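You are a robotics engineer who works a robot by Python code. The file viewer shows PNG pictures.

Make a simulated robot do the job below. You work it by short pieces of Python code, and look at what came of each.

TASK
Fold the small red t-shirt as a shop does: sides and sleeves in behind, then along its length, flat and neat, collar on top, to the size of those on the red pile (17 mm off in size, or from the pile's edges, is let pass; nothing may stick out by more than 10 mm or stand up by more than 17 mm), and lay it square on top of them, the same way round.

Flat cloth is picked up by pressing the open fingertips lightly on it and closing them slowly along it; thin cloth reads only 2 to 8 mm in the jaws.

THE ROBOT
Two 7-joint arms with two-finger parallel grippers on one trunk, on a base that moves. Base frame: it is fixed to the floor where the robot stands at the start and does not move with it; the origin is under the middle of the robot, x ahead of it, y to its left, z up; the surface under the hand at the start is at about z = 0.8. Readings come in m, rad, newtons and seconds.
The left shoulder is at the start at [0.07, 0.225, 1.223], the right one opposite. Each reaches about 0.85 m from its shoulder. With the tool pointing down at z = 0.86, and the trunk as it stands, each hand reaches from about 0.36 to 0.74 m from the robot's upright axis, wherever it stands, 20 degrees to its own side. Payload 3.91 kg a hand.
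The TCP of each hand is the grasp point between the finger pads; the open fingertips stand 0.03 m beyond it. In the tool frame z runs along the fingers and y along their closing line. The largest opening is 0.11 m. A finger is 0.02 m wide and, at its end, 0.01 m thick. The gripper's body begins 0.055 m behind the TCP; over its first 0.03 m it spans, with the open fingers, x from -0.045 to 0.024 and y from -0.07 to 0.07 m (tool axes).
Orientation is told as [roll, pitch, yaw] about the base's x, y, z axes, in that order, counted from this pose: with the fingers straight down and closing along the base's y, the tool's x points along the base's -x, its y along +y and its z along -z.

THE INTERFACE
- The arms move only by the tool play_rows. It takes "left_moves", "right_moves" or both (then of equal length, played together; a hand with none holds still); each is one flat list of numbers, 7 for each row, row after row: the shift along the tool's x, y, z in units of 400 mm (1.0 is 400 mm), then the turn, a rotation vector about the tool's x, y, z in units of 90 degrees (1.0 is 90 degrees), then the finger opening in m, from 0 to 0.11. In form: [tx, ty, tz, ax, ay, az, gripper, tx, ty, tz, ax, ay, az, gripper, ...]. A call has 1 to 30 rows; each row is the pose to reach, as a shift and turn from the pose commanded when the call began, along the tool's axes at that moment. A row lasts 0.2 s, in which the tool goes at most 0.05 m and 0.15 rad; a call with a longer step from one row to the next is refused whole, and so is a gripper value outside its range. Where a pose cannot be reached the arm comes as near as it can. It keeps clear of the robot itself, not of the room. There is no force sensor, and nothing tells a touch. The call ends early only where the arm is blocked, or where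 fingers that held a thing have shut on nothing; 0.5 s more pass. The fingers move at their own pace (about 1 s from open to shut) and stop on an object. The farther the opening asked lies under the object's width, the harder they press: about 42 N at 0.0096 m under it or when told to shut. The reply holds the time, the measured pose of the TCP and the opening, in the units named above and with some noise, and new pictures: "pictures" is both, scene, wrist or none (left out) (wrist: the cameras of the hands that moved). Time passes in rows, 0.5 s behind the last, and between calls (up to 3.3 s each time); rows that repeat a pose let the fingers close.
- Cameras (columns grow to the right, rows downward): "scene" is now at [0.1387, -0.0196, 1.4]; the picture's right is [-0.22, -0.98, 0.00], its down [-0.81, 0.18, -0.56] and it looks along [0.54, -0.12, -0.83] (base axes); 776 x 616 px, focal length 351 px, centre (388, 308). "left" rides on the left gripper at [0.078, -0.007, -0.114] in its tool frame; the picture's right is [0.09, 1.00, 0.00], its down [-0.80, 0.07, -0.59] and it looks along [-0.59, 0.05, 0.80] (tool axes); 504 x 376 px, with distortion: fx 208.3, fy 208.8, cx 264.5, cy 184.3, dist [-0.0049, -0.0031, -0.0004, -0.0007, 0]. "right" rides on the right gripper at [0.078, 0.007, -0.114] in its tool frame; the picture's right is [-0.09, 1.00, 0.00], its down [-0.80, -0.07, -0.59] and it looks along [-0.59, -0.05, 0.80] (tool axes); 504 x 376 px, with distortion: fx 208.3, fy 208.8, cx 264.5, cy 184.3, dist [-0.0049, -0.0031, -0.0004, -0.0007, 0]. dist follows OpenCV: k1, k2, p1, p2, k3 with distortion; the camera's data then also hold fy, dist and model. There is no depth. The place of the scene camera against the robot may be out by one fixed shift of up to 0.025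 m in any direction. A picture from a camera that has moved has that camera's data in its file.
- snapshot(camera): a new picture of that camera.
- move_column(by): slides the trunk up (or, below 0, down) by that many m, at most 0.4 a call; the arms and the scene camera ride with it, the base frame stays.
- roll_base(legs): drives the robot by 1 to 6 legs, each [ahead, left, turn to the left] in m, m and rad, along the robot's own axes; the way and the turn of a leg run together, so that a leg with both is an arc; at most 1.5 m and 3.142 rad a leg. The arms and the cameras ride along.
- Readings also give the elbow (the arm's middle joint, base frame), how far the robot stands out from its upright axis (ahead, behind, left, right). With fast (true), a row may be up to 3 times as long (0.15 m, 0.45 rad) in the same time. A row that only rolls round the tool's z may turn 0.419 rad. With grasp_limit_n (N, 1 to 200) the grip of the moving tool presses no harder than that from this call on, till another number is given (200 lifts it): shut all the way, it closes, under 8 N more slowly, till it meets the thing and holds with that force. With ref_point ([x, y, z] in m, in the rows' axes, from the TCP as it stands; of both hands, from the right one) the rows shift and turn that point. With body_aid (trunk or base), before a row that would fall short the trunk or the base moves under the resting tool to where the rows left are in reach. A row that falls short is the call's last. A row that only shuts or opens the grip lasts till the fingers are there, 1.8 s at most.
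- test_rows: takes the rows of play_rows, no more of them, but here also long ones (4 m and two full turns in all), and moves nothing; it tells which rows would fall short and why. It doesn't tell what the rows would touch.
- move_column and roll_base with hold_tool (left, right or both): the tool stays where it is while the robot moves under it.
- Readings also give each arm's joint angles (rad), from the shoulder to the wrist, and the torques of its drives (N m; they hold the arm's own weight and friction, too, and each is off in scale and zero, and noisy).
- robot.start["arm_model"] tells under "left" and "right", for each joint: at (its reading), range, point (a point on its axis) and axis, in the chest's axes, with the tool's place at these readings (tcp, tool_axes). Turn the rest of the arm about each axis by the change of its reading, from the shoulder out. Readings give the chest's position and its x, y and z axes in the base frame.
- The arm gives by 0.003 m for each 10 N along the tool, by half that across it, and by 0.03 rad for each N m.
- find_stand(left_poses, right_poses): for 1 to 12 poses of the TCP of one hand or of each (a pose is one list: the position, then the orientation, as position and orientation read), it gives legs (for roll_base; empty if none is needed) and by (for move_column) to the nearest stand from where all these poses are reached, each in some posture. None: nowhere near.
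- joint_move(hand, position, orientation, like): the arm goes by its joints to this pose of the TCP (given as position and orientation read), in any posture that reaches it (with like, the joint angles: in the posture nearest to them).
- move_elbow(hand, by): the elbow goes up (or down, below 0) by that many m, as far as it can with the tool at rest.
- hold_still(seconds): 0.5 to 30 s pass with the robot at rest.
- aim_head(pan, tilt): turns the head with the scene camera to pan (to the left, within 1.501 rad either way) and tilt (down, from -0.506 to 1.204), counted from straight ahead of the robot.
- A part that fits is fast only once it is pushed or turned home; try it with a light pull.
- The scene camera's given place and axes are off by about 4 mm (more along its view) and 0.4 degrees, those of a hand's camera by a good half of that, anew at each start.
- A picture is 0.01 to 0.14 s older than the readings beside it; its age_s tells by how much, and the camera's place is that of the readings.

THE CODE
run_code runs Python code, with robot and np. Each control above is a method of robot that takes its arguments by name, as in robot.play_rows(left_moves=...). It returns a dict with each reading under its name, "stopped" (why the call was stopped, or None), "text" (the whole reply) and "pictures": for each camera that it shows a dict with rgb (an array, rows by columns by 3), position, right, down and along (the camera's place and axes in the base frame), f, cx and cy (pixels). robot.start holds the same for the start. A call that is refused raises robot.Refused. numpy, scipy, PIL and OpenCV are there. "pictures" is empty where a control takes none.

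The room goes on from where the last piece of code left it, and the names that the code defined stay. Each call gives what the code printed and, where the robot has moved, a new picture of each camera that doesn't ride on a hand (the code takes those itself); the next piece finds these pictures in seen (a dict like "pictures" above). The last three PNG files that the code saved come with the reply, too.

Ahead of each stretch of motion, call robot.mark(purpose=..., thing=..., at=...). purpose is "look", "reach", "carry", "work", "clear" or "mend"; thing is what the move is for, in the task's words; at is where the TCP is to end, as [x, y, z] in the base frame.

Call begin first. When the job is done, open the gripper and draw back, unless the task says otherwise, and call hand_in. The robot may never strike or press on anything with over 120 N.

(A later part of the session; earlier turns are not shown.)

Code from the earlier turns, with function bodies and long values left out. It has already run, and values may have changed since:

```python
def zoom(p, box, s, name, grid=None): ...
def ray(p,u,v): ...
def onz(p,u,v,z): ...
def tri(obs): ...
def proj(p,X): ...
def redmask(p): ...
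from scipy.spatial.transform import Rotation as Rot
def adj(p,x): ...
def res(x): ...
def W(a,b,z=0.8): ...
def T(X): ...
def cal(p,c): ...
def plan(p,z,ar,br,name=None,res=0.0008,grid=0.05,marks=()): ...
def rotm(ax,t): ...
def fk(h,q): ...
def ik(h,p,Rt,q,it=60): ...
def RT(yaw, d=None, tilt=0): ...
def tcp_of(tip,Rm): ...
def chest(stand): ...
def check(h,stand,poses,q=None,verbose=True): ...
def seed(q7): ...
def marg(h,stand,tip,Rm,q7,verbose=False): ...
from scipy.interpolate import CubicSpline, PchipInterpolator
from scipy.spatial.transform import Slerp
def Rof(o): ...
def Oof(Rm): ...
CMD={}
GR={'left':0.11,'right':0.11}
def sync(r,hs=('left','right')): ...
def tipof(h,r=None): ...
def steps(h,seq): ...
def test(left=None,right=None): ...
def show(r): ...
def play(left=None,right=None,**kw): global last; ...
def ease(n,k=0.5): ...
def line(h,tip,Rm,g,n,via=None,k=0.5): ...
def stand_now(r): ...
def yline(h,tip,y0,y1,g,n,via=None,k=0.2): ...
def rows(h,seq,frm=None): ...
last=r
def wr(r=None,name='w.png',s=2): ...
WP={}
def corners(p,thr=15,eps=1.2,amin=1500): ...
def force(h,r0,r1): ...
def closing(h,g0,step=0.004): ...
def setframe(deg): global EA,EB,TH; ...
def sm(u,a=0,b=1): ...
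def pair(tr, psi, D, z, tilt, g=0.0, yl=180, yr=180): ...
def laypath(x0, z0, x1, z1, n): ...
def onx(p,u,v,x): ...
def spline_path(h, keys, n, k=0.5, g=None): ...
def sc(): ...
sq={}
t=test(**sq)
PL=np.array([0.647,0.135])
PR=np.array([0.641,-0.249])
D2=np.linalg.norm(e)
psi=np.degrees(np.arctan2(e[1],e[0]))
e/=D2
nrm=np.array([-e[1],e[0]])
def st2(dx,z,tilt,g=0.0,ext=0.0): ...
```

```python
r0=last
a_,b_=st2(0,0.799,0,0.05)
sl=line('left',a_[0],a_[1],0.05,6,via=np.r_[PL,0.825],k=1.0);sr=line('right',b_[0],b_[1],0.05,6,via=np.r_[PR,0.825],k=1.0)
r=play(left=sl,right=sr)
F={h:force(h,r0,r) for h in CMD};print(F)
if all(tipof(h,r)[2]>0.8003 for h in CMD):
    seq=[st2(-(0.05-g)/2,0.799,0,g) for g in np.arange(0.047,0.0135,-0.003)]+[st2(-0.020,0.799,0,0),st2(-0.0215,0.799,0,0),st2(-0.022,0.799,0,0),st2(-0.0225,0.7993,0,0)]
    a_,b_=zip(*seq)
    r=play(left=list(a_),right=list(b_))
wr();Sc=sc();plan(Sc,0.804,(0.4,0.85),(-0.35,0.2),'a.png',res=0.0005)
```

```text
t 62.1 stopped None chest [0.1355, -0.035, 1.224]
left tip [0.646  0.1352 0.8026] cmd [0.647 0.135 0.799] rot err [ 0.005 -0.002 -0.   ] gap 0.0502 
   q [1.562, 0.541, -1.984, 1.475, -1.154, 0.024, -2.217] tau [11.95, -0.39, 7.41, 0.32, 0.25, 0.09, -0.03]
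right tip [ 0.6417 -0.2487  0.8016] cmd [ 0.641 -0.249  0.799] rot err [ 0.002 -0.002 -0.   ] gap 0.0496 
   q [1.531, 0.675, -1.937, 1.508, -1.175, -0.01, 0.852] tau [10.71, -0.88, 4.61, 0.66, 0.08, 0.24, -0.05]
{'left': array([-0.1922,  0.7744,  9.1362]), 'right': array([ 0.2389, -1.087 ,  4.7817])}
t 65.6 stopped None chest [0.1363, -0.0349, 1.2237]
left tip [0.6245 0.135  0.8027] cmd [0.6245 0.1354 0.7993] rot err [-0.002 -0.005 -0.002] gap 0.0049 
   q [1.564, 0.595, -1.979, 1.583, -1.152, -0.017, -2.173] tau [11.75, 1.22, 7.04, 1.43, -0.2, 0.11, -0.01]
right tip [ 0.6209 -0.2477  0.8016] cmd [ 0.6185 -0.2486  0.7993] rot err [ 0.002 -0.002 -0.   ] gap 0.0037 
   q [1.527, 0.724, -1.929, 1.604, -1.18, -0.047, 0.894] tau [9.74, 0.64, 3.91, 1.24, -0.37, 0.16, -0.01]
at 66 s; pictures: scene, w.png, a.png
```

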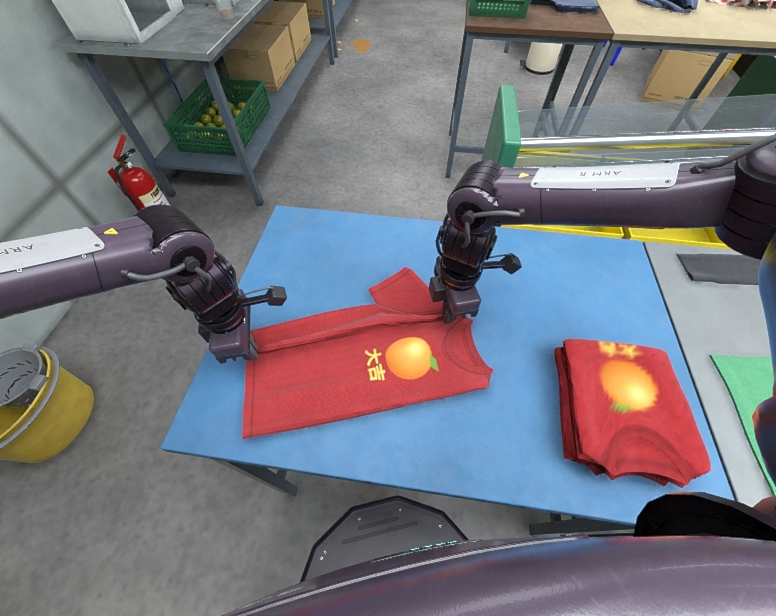

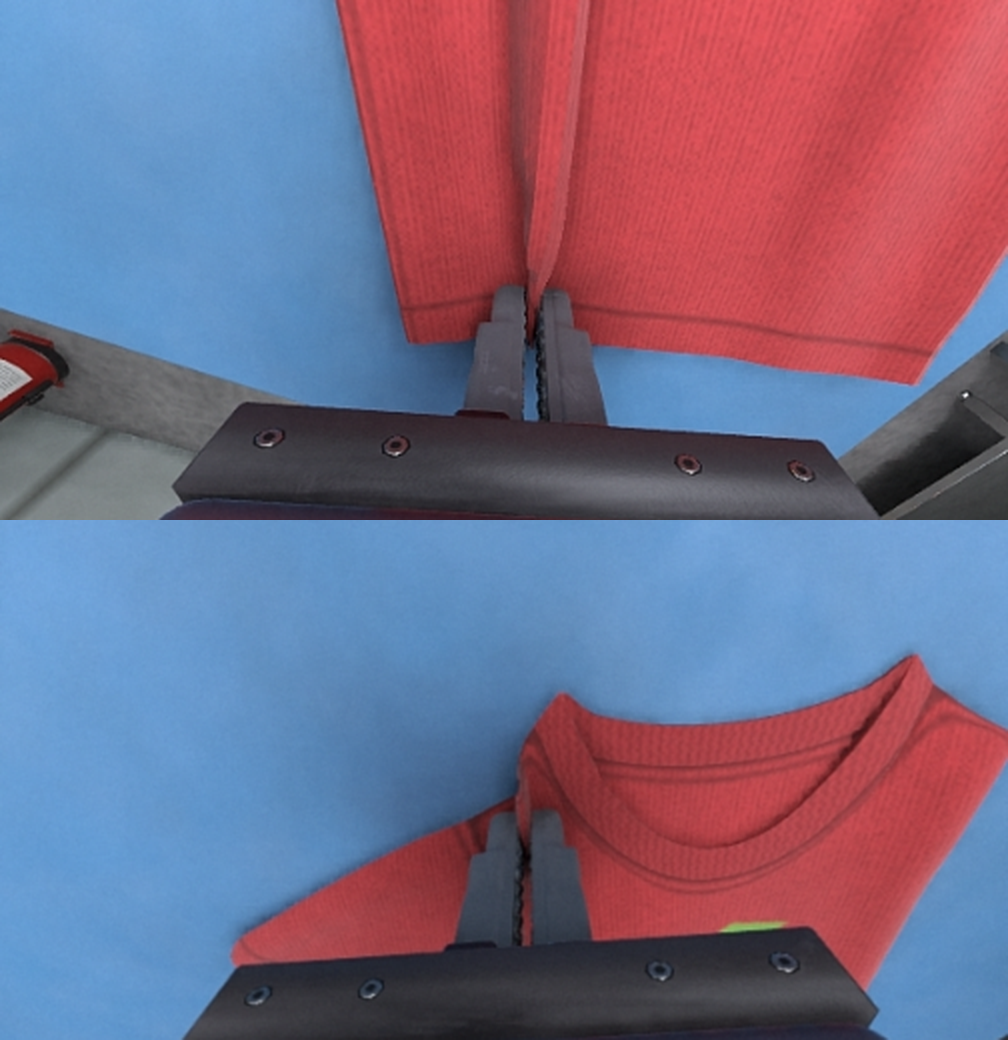

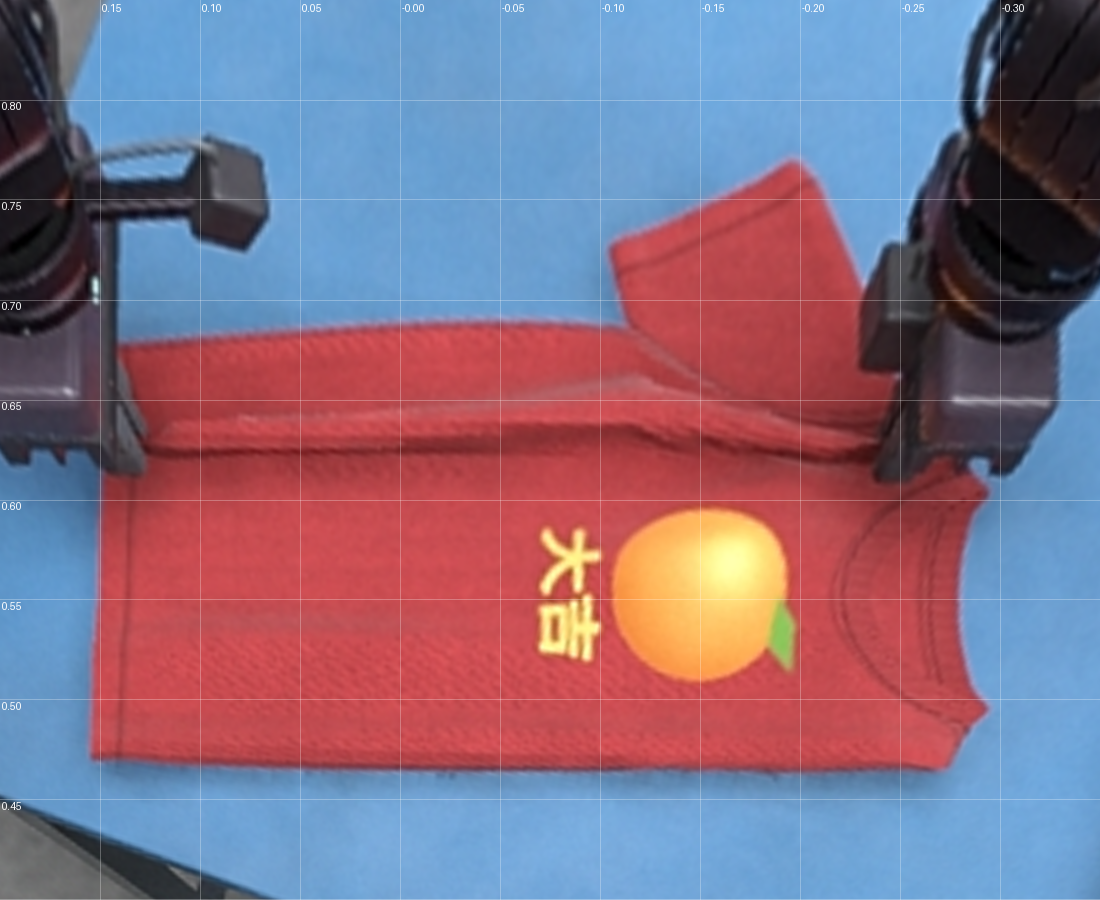

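```python
seq=[]
for u in ease(16,0.8):
    dx=-0.0225+(-0.177+0.0225)*u+0.004*np.sin(np.pi*u);z=0.7993+(0.972-0.7993)*u
    seq.append(st2(dx,z,30*sm(u,0.15,1.0),0,0.004*sm(u,0,0.3)))
a_,b_=map(list,zip(*seq))
t=test(left=a_,right=b_)
if 'every row' in t['text']:
    robot.mark(purpose="work",thing="small red t-shirt: fold the second side and sleeve behind",at=[0.64,-0.25,0.837])
    r=play(left=a_,right=b_)
    wr();Sc=sc();zoom(Sc,(170,230,560,480),3,'a.png',20)
```

```text
{'left': (16, (np.float64(0.0192), 0.083)), 'right': (16, (np.float64(0.0192), 0.083))}
every row is in reach
t 70.1 stopped None chest [0.1366, -0.0349, 1.2225]
left tip [0.4694 0.1402 0.9726] cmd [0.4701 0.1398 0.972 ] rot err [-0.002  0.001  0.002] gap 0.0036 
   q [2.161, 0.567, -2.269, 1.944, -1.283, 0.824, -1.991] tau [12.32, -1.05, 8.17, -2.41, -0.27, 0.5, -0.04]
right tip [ 0.4643 -0.2479  0.9717] cmd [ 0.464  -0.2482  0.972 ] rot err [ 0.002 -0.004  0.002] gap 0.0036 
   q [2.203, 0.679, -2.33, 1.979, -1.33, 0.785, 1.073] tau [9.96, -2.22, 4.56, -0.86, -0.5, 0.39, 0.0]
at 70 s; pictures: scene, w.png, a.png
```

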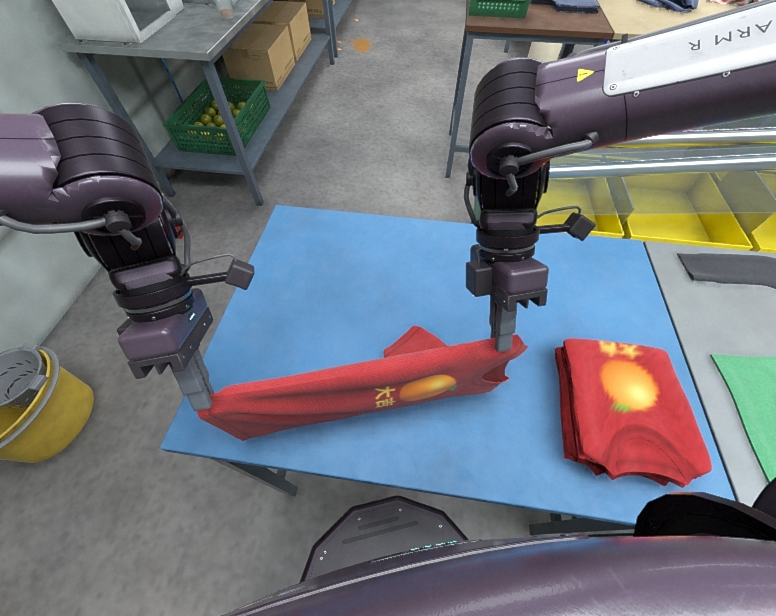

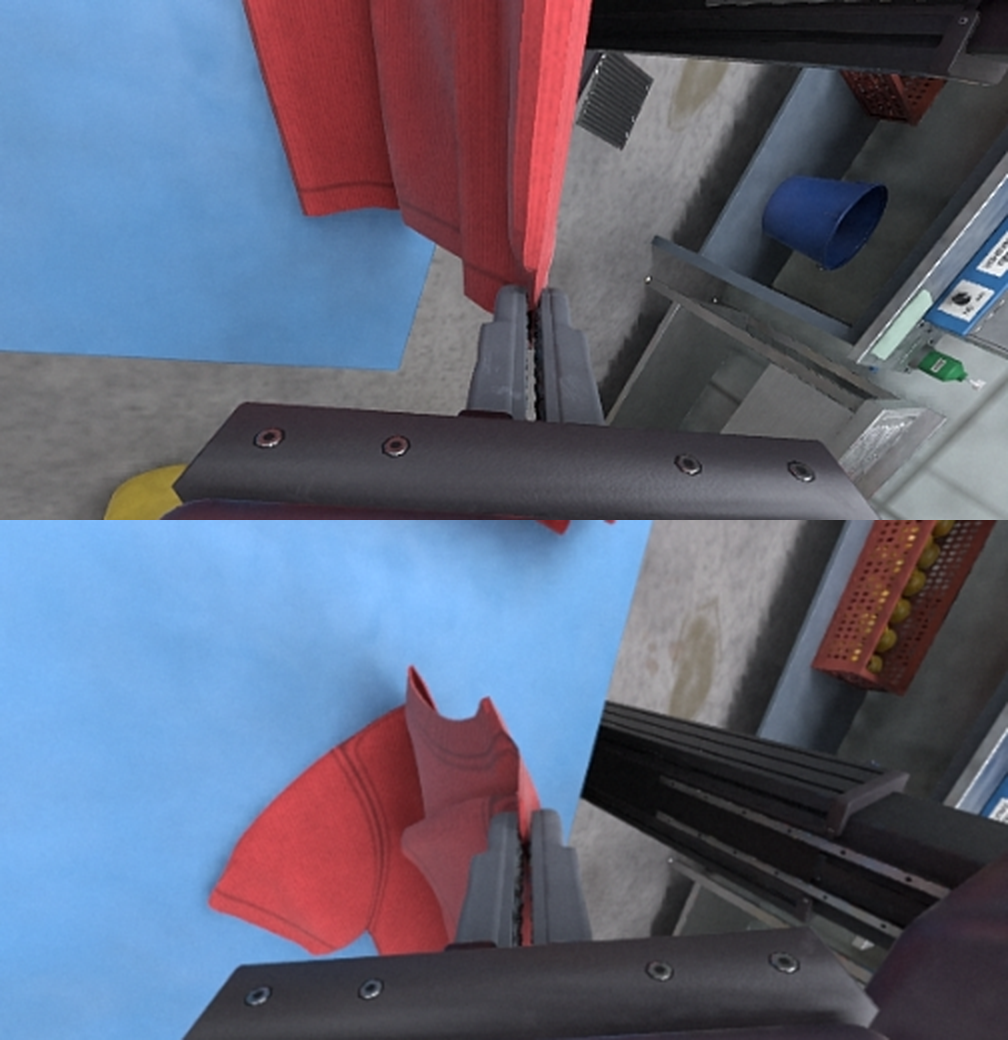

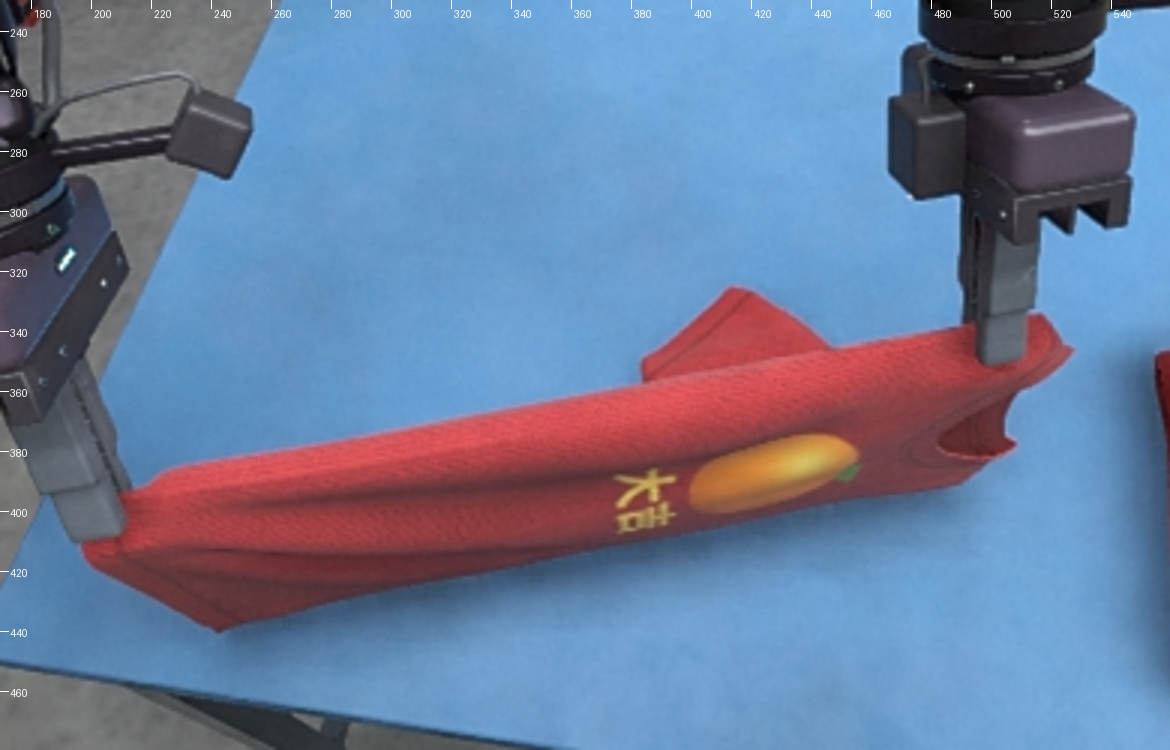

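```python
zoom(WP['right'],(90,60,300,230),6,'a.png',20)
Rc=cal(WP['right'],'right');Lc=cal(WP['left'],'left')
def ony(p,u,v,y):
    o,d=ray(p,u,v); return o+d*(y-o[1])/d[1]
print(Rc['position'])
for y in(-0.2,-0.19,-0.18,-0.17): print(ony(Rc,201,167,y))
print('first sleeve tip',onz(Rc,104,193,0.803),'first flap hem corner',onz(Lc,152,108,0.803))
print('second flap hem corner',ony(Lc,233,149,0.153))
```

```text
[ 0.5291 -0.3277  1.1001]
[ 0.4995 -0.2     0.8673]
[ 0.4971 -0.19    0.8491]
[ 0.4948 -0.18    0.8309]
[ 0.4925 -0.17    0.8127]
first sleeve tip [ 0.62   -0.1762  0.803 ] first flap hem corner [0.5293 0.1521 0.803 ]
second flap hem corner [0.4796 0.153  0.9354]
at 70 s; pictures: a.png
```

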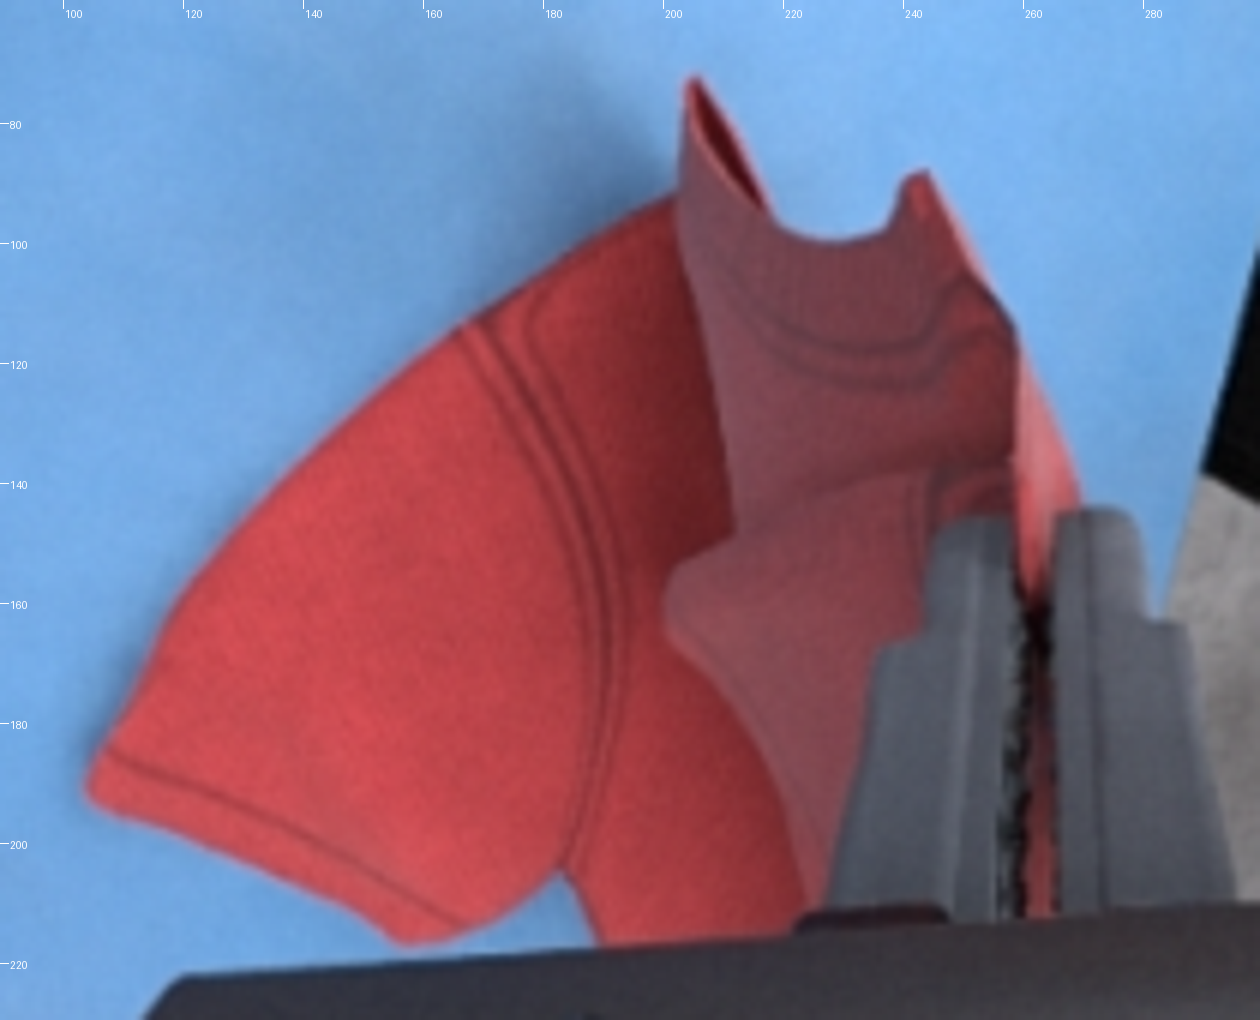

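```python
seq=[st2(-0.177-0.030*u,0.972-0.023*u**1.3,30,0,0.004) for u in ease(4,0.8)]
a_,b_=map(list,zip(*seq))
t=test(left=a_,right=b_)
if 'every row' in t['text']:
    r=play(left=a_,right=b_)
    wr();zoom(WP['right'],(70,60,300,230),5,'a.png',20)
    Rc=cal(WP['right'],'right');Lc=cal(WP['left'],'left')
```

```text
{'left': (4, (np.float64(0.0133), 0.0)), 'right': (4, (np.float64(0.0133), 0.0))}
every row is in reach
t 71.8 stopped None chest [0.1363, -0.0349, 1.2225]
left tip [0.439  0.1407 0.9498] cmd [0.4401 0.1402 0.949 ] rot err [-0.003  0.001  0.002] gap 0.0036 
   q [2.117, 0.628, -2.26, 2.056, -1.236, 0.733, -1.904] tau [11.71, -1.68, 8.05, -1.92, -0.26, 0.59, -0.04]
right tip [ 0.4336 -0.2478  0.9491] cmd [ 0.434  -0.2478  0.949 ] rot err [ 0.004 -0.004 -0.   ] gap 0.0036 
   q [2.162, 0.747, -2.325, 2.089, -1.286, 0.696, 1.155] tau [9.85, -3.48, 4.46, -0.7, -0.6, 0.55, 0.0]
at 72 s; pictures: scene, w.png, a.png
```

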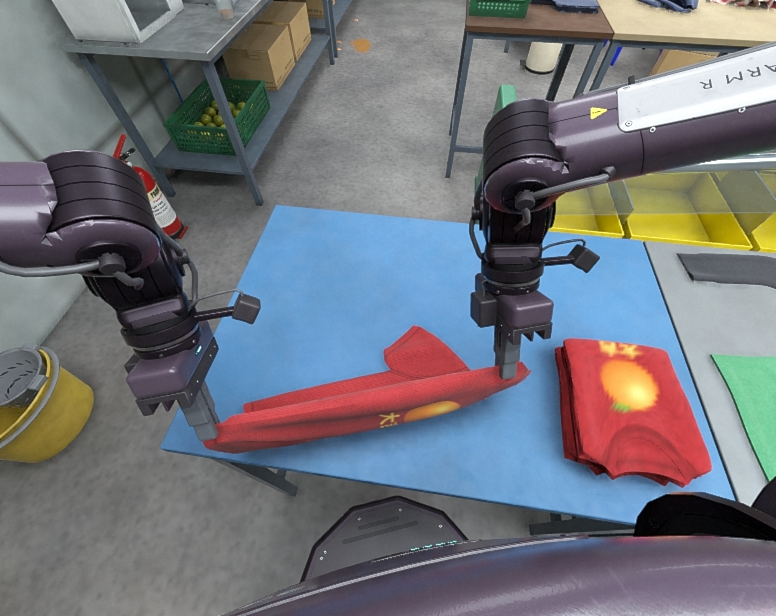

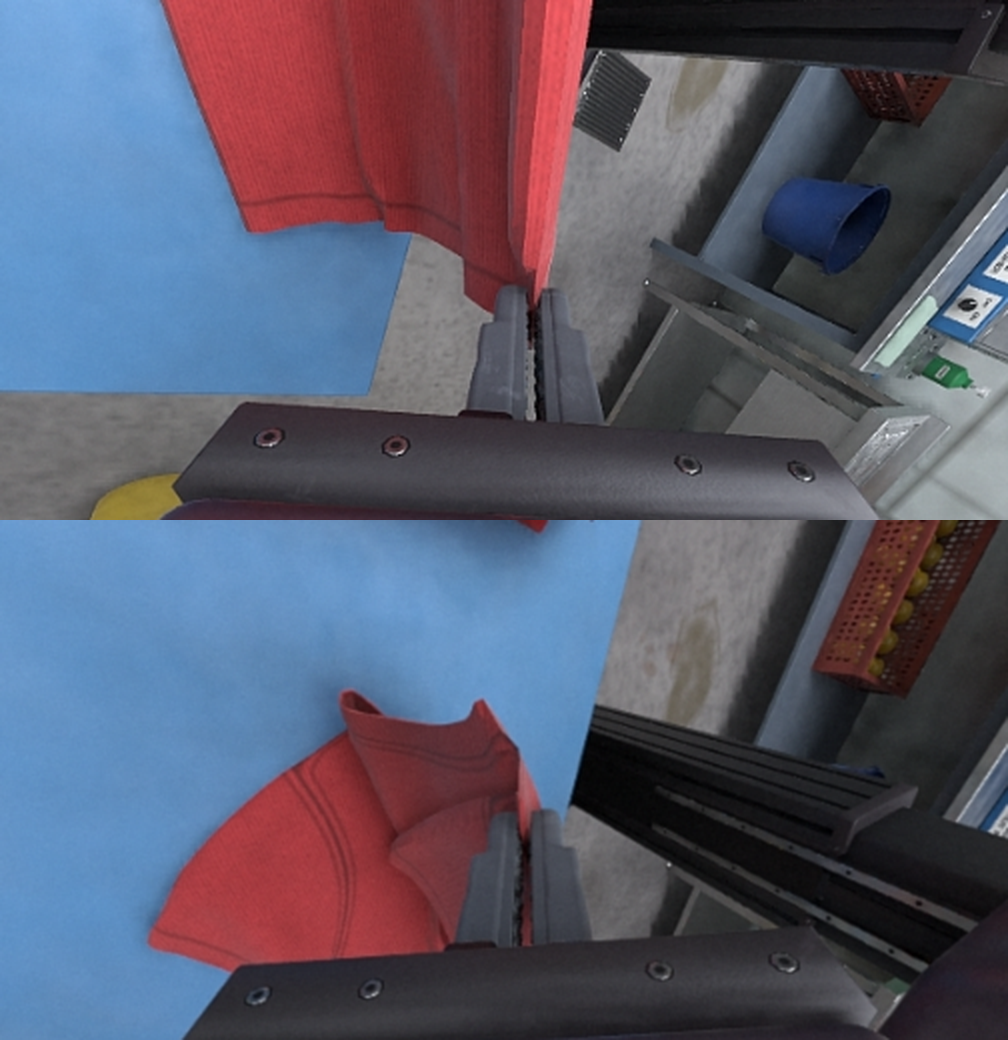

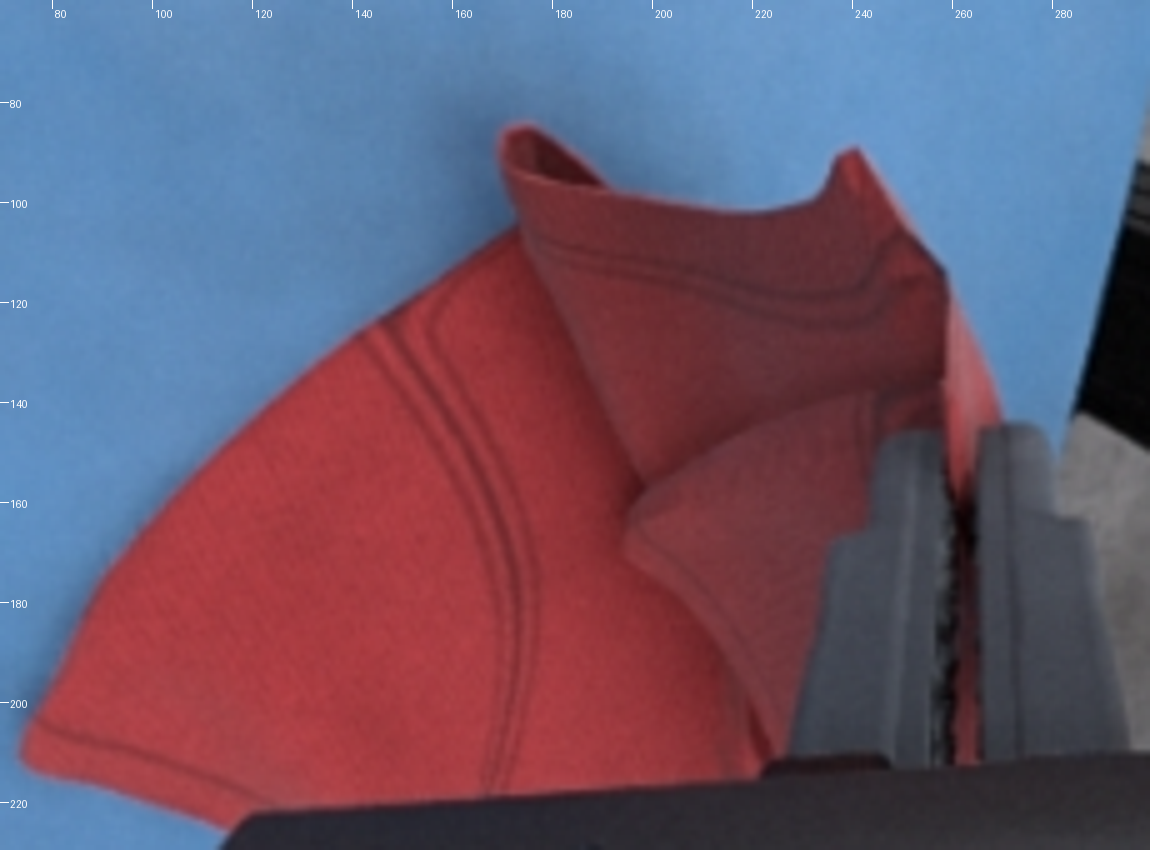

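```python
for y in(-0.2,-0.19,-0.18,-0.17): print(ony(Rc,195,168,y))
print('first sleeve tip',onz(Rc,74,213,0.803),'first flap hem corner',onz(Lc,123.5,116,0.803))
print('crease at shoulder',onz(Rc,173,105,0.803),'crease hem',onz(Lc,192,110,0.803))
print('collar tip',ony(Rc,172,85,-0.29),ony(Rc,172,85,-0.285))
zoom(WP['left'],(70,0,300,170),5,'a.png',20)
```

```text
[ 0.4756 -0.2     0.8427]
[ 0.4738 -0.19    0.8243]
[ 0.472  -0.18    0.8059]
[ 0.4703 -0.17    0.7875]
first sleeve tip [ 0.6203 -0.1755  0.803 ] first flap hem corner [0.5296 0.1518 0.803 ]
crease at shoulder [ 0.4714 -0.266   0.803 ] crease hem [0.4565 0.152  0.803 ]
collar tip [ 0.468  -0.29    0.8262] [ 0.464  -0.285   0.7927]
at 72 s; pictures: a.png
```

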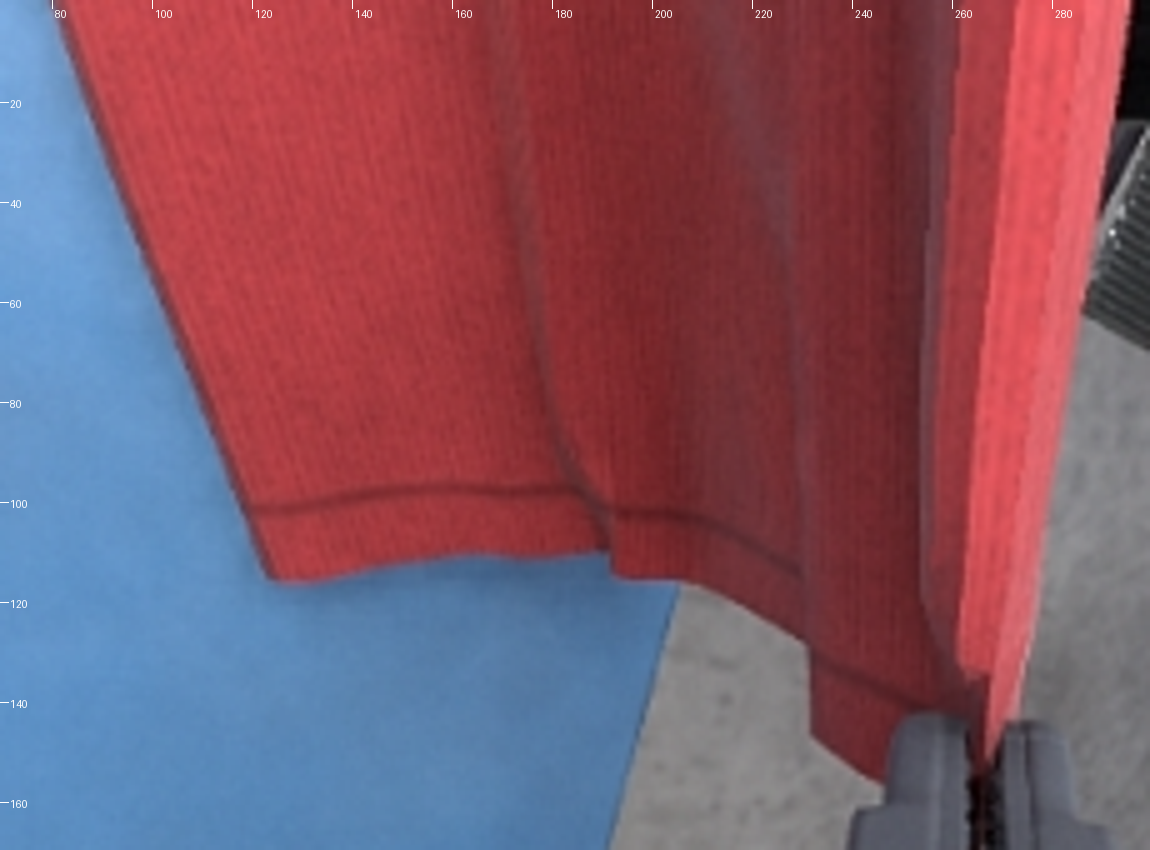

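```python
def xh(keys,n,k=0.6):
    K=np.array(keys);s=np.r_[0,np.cumsum(np.linalg.norm(np.diff(K,axis=0),axis=1))];s/=s[-1]
    return PchipInterpolator(s,K)(np.clip(ease(n,k),0,1))
seq=[st2(x-0.641,0.8+h,30,0,0.004) for x,h in xh([(0.434,0.149),(0.47,0.150),(0.50,0.141),(0.53,0.114),(0.548,0.088)],10)]
a_,b_=map(list,zip(*seq))
t=test(left=a_,right=b_)
if 'every row' in t['text']:
    r=play(left=a_,right=b_)
    wr();zoom(WP['right'],(130,50,400,230),5,'a.png',20)
    Rc=cal(WP['right'],'right');Lc=cal(WP['left'],'left')
    Sc=sc();plan(Sc,0.804,(0.4,0.85),(-0.35,0.2),'b.png',res=0.0005)
```

```text
{'left': (10, (np.float64(0.0184), 0.0)), 'right': (10, (np.float64(0.0184), 0.0))}
every row is in reach
t 74.6 stopped None chest [0.1378, -0.0349, 1.2237]
left tip [0.5529 0.1387 0.8886] cmd [0.554  0.1385 0.888 ] rot err [-0.003  0.001  0.002] gap 0.0036 
   q [1.913, 0.335, -2.382, 1.496, -1.206, 0.827, -2.183] tau [15.45, -0.57, 7.37, -3.41, -0.31, 0.52, -0.07]
right tip [ 0.5479 -0.2494  0.8877] cmd [ 0.548  -0.2495  0.888 ] rot err [ 0.002 -0.004  0.002] gap 0.0036 
   q [1.929, 0.449, -2.405, 1.534, -1.237, 0.78, 0.899] tau [13.3, -0.4, 4.22, -0.95, -0.61, 0.27, 0.0]
at 76 s; pictures: scene, w.png, a.png, b.png
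```

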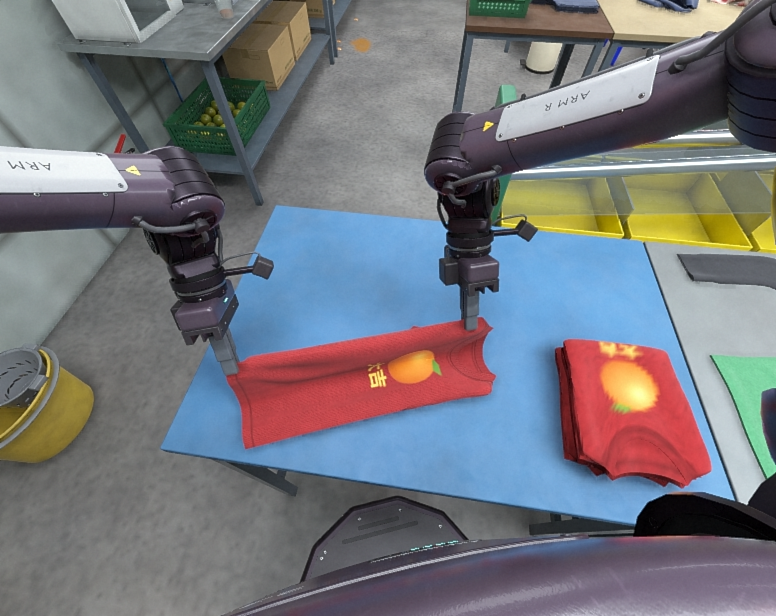

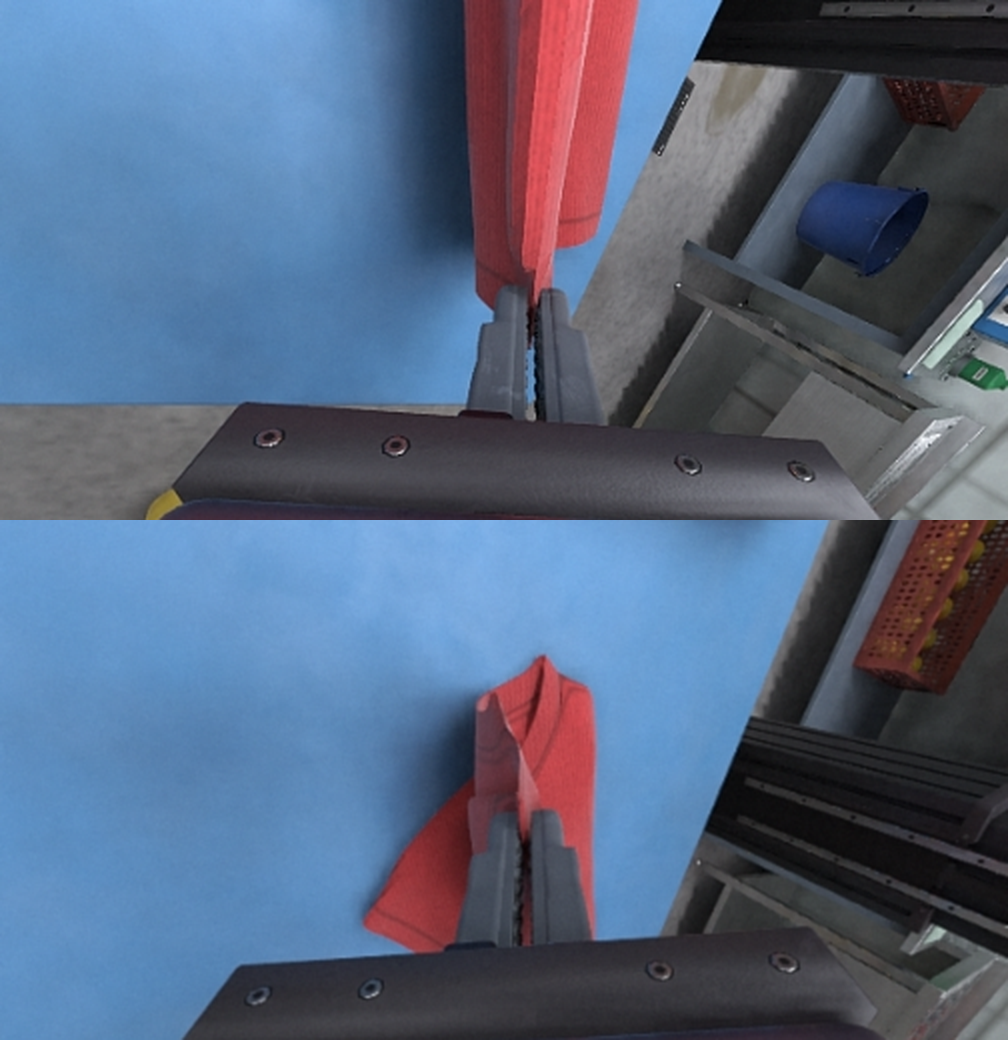

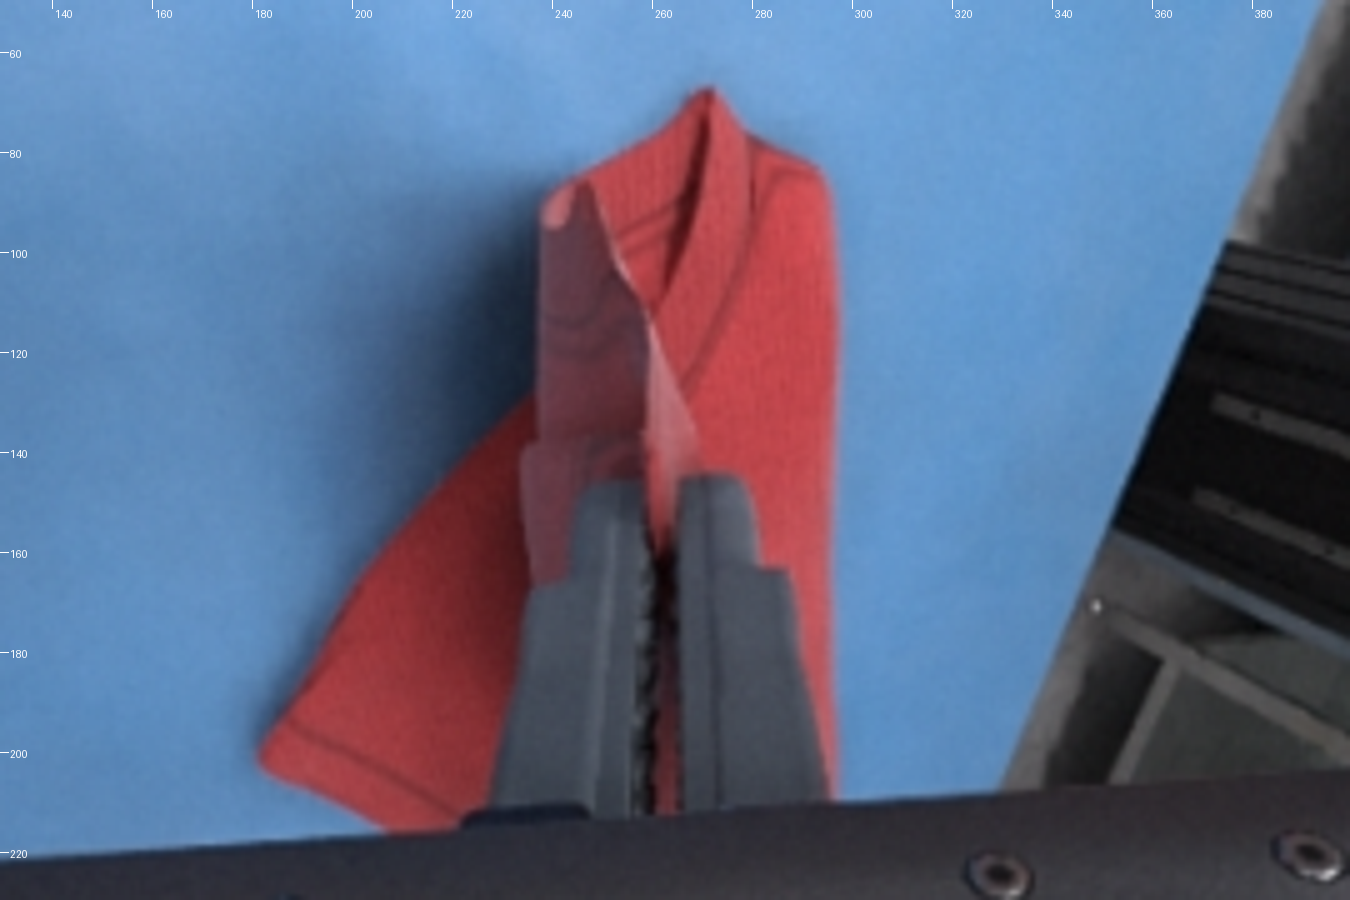

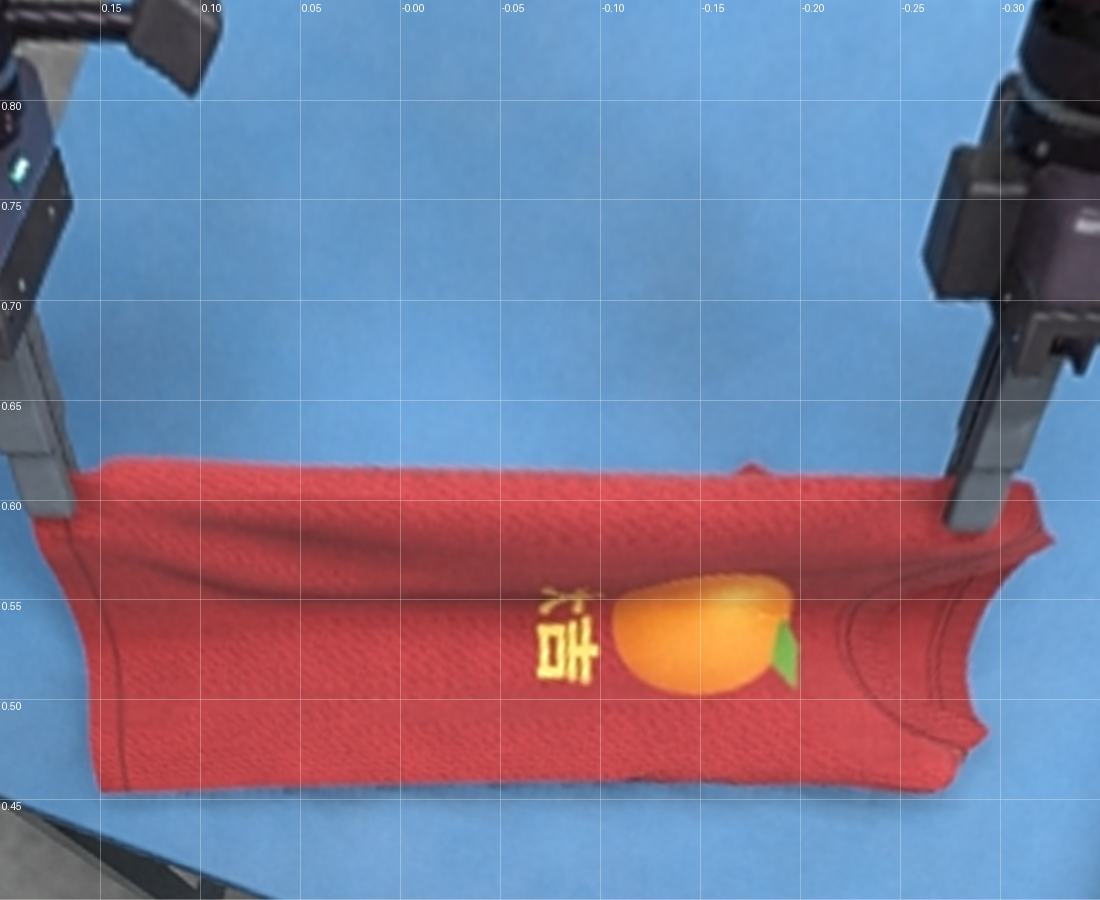

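```python
seq=[]
K=xh([(0.548,0.088),(0.563,0.064),(0.595,0.036),(0.620,0.011)],9)
for i,(x,h) in enumerate(K):
    l_,r_=st2(x-0.641,0.8+h,30,0,0.004-0.002*sm(i,4,8))
    seq.append(((l_[0]+[-0.002*sm(i,0,8),0,0],l_[1],0),r_))
a_,b_=map(list,zip(*seq))
t=test(left=a_,right=b_)
if 'every row' in t['text']:
    r=play(left=a_,right=b_)
    wr()
    Sc=sc();plan(Sc,0.806,(0.4,0.75),(-0.35,0.2),'b.png',res=0.0004)
```

```text
{'left': (9, (np.float64(0.0157), 0.0)), 'right': (9, (np.float64(0.016), 0.0))}
every row is in reach
t 82.7 stopped None chest [0.1382, -0.0349, 1.2237]
left tip [0.6227 0.1371 0.8116] cmd [0.624  0.1363 0.811 ] rot err [-0.002  0.001 -0.   ] gap 0.0036 
   q [1.625, 0.054, -2.543, 0.895, -1.215, 1.005, -2.426] tau [17.91, 0.93, 3.78, -4.77, -0.39, 0.29, 0.05]
right tip [ 0.621  -0.2492  0.8109] cmd [ 0.62   -0.2497  0.811 ] rot err [ 0.002 -0.004  0.002] gap 0.0036 
   q [1.646, 0.159, -2.552, 0.951, -1.199, 0.967, 0.691] tau [14.9, 0.14, 2.06, -2.1, -0.7, 0.22, 0.0]
at 83 s; pictures: scene, w.png, b.png
```

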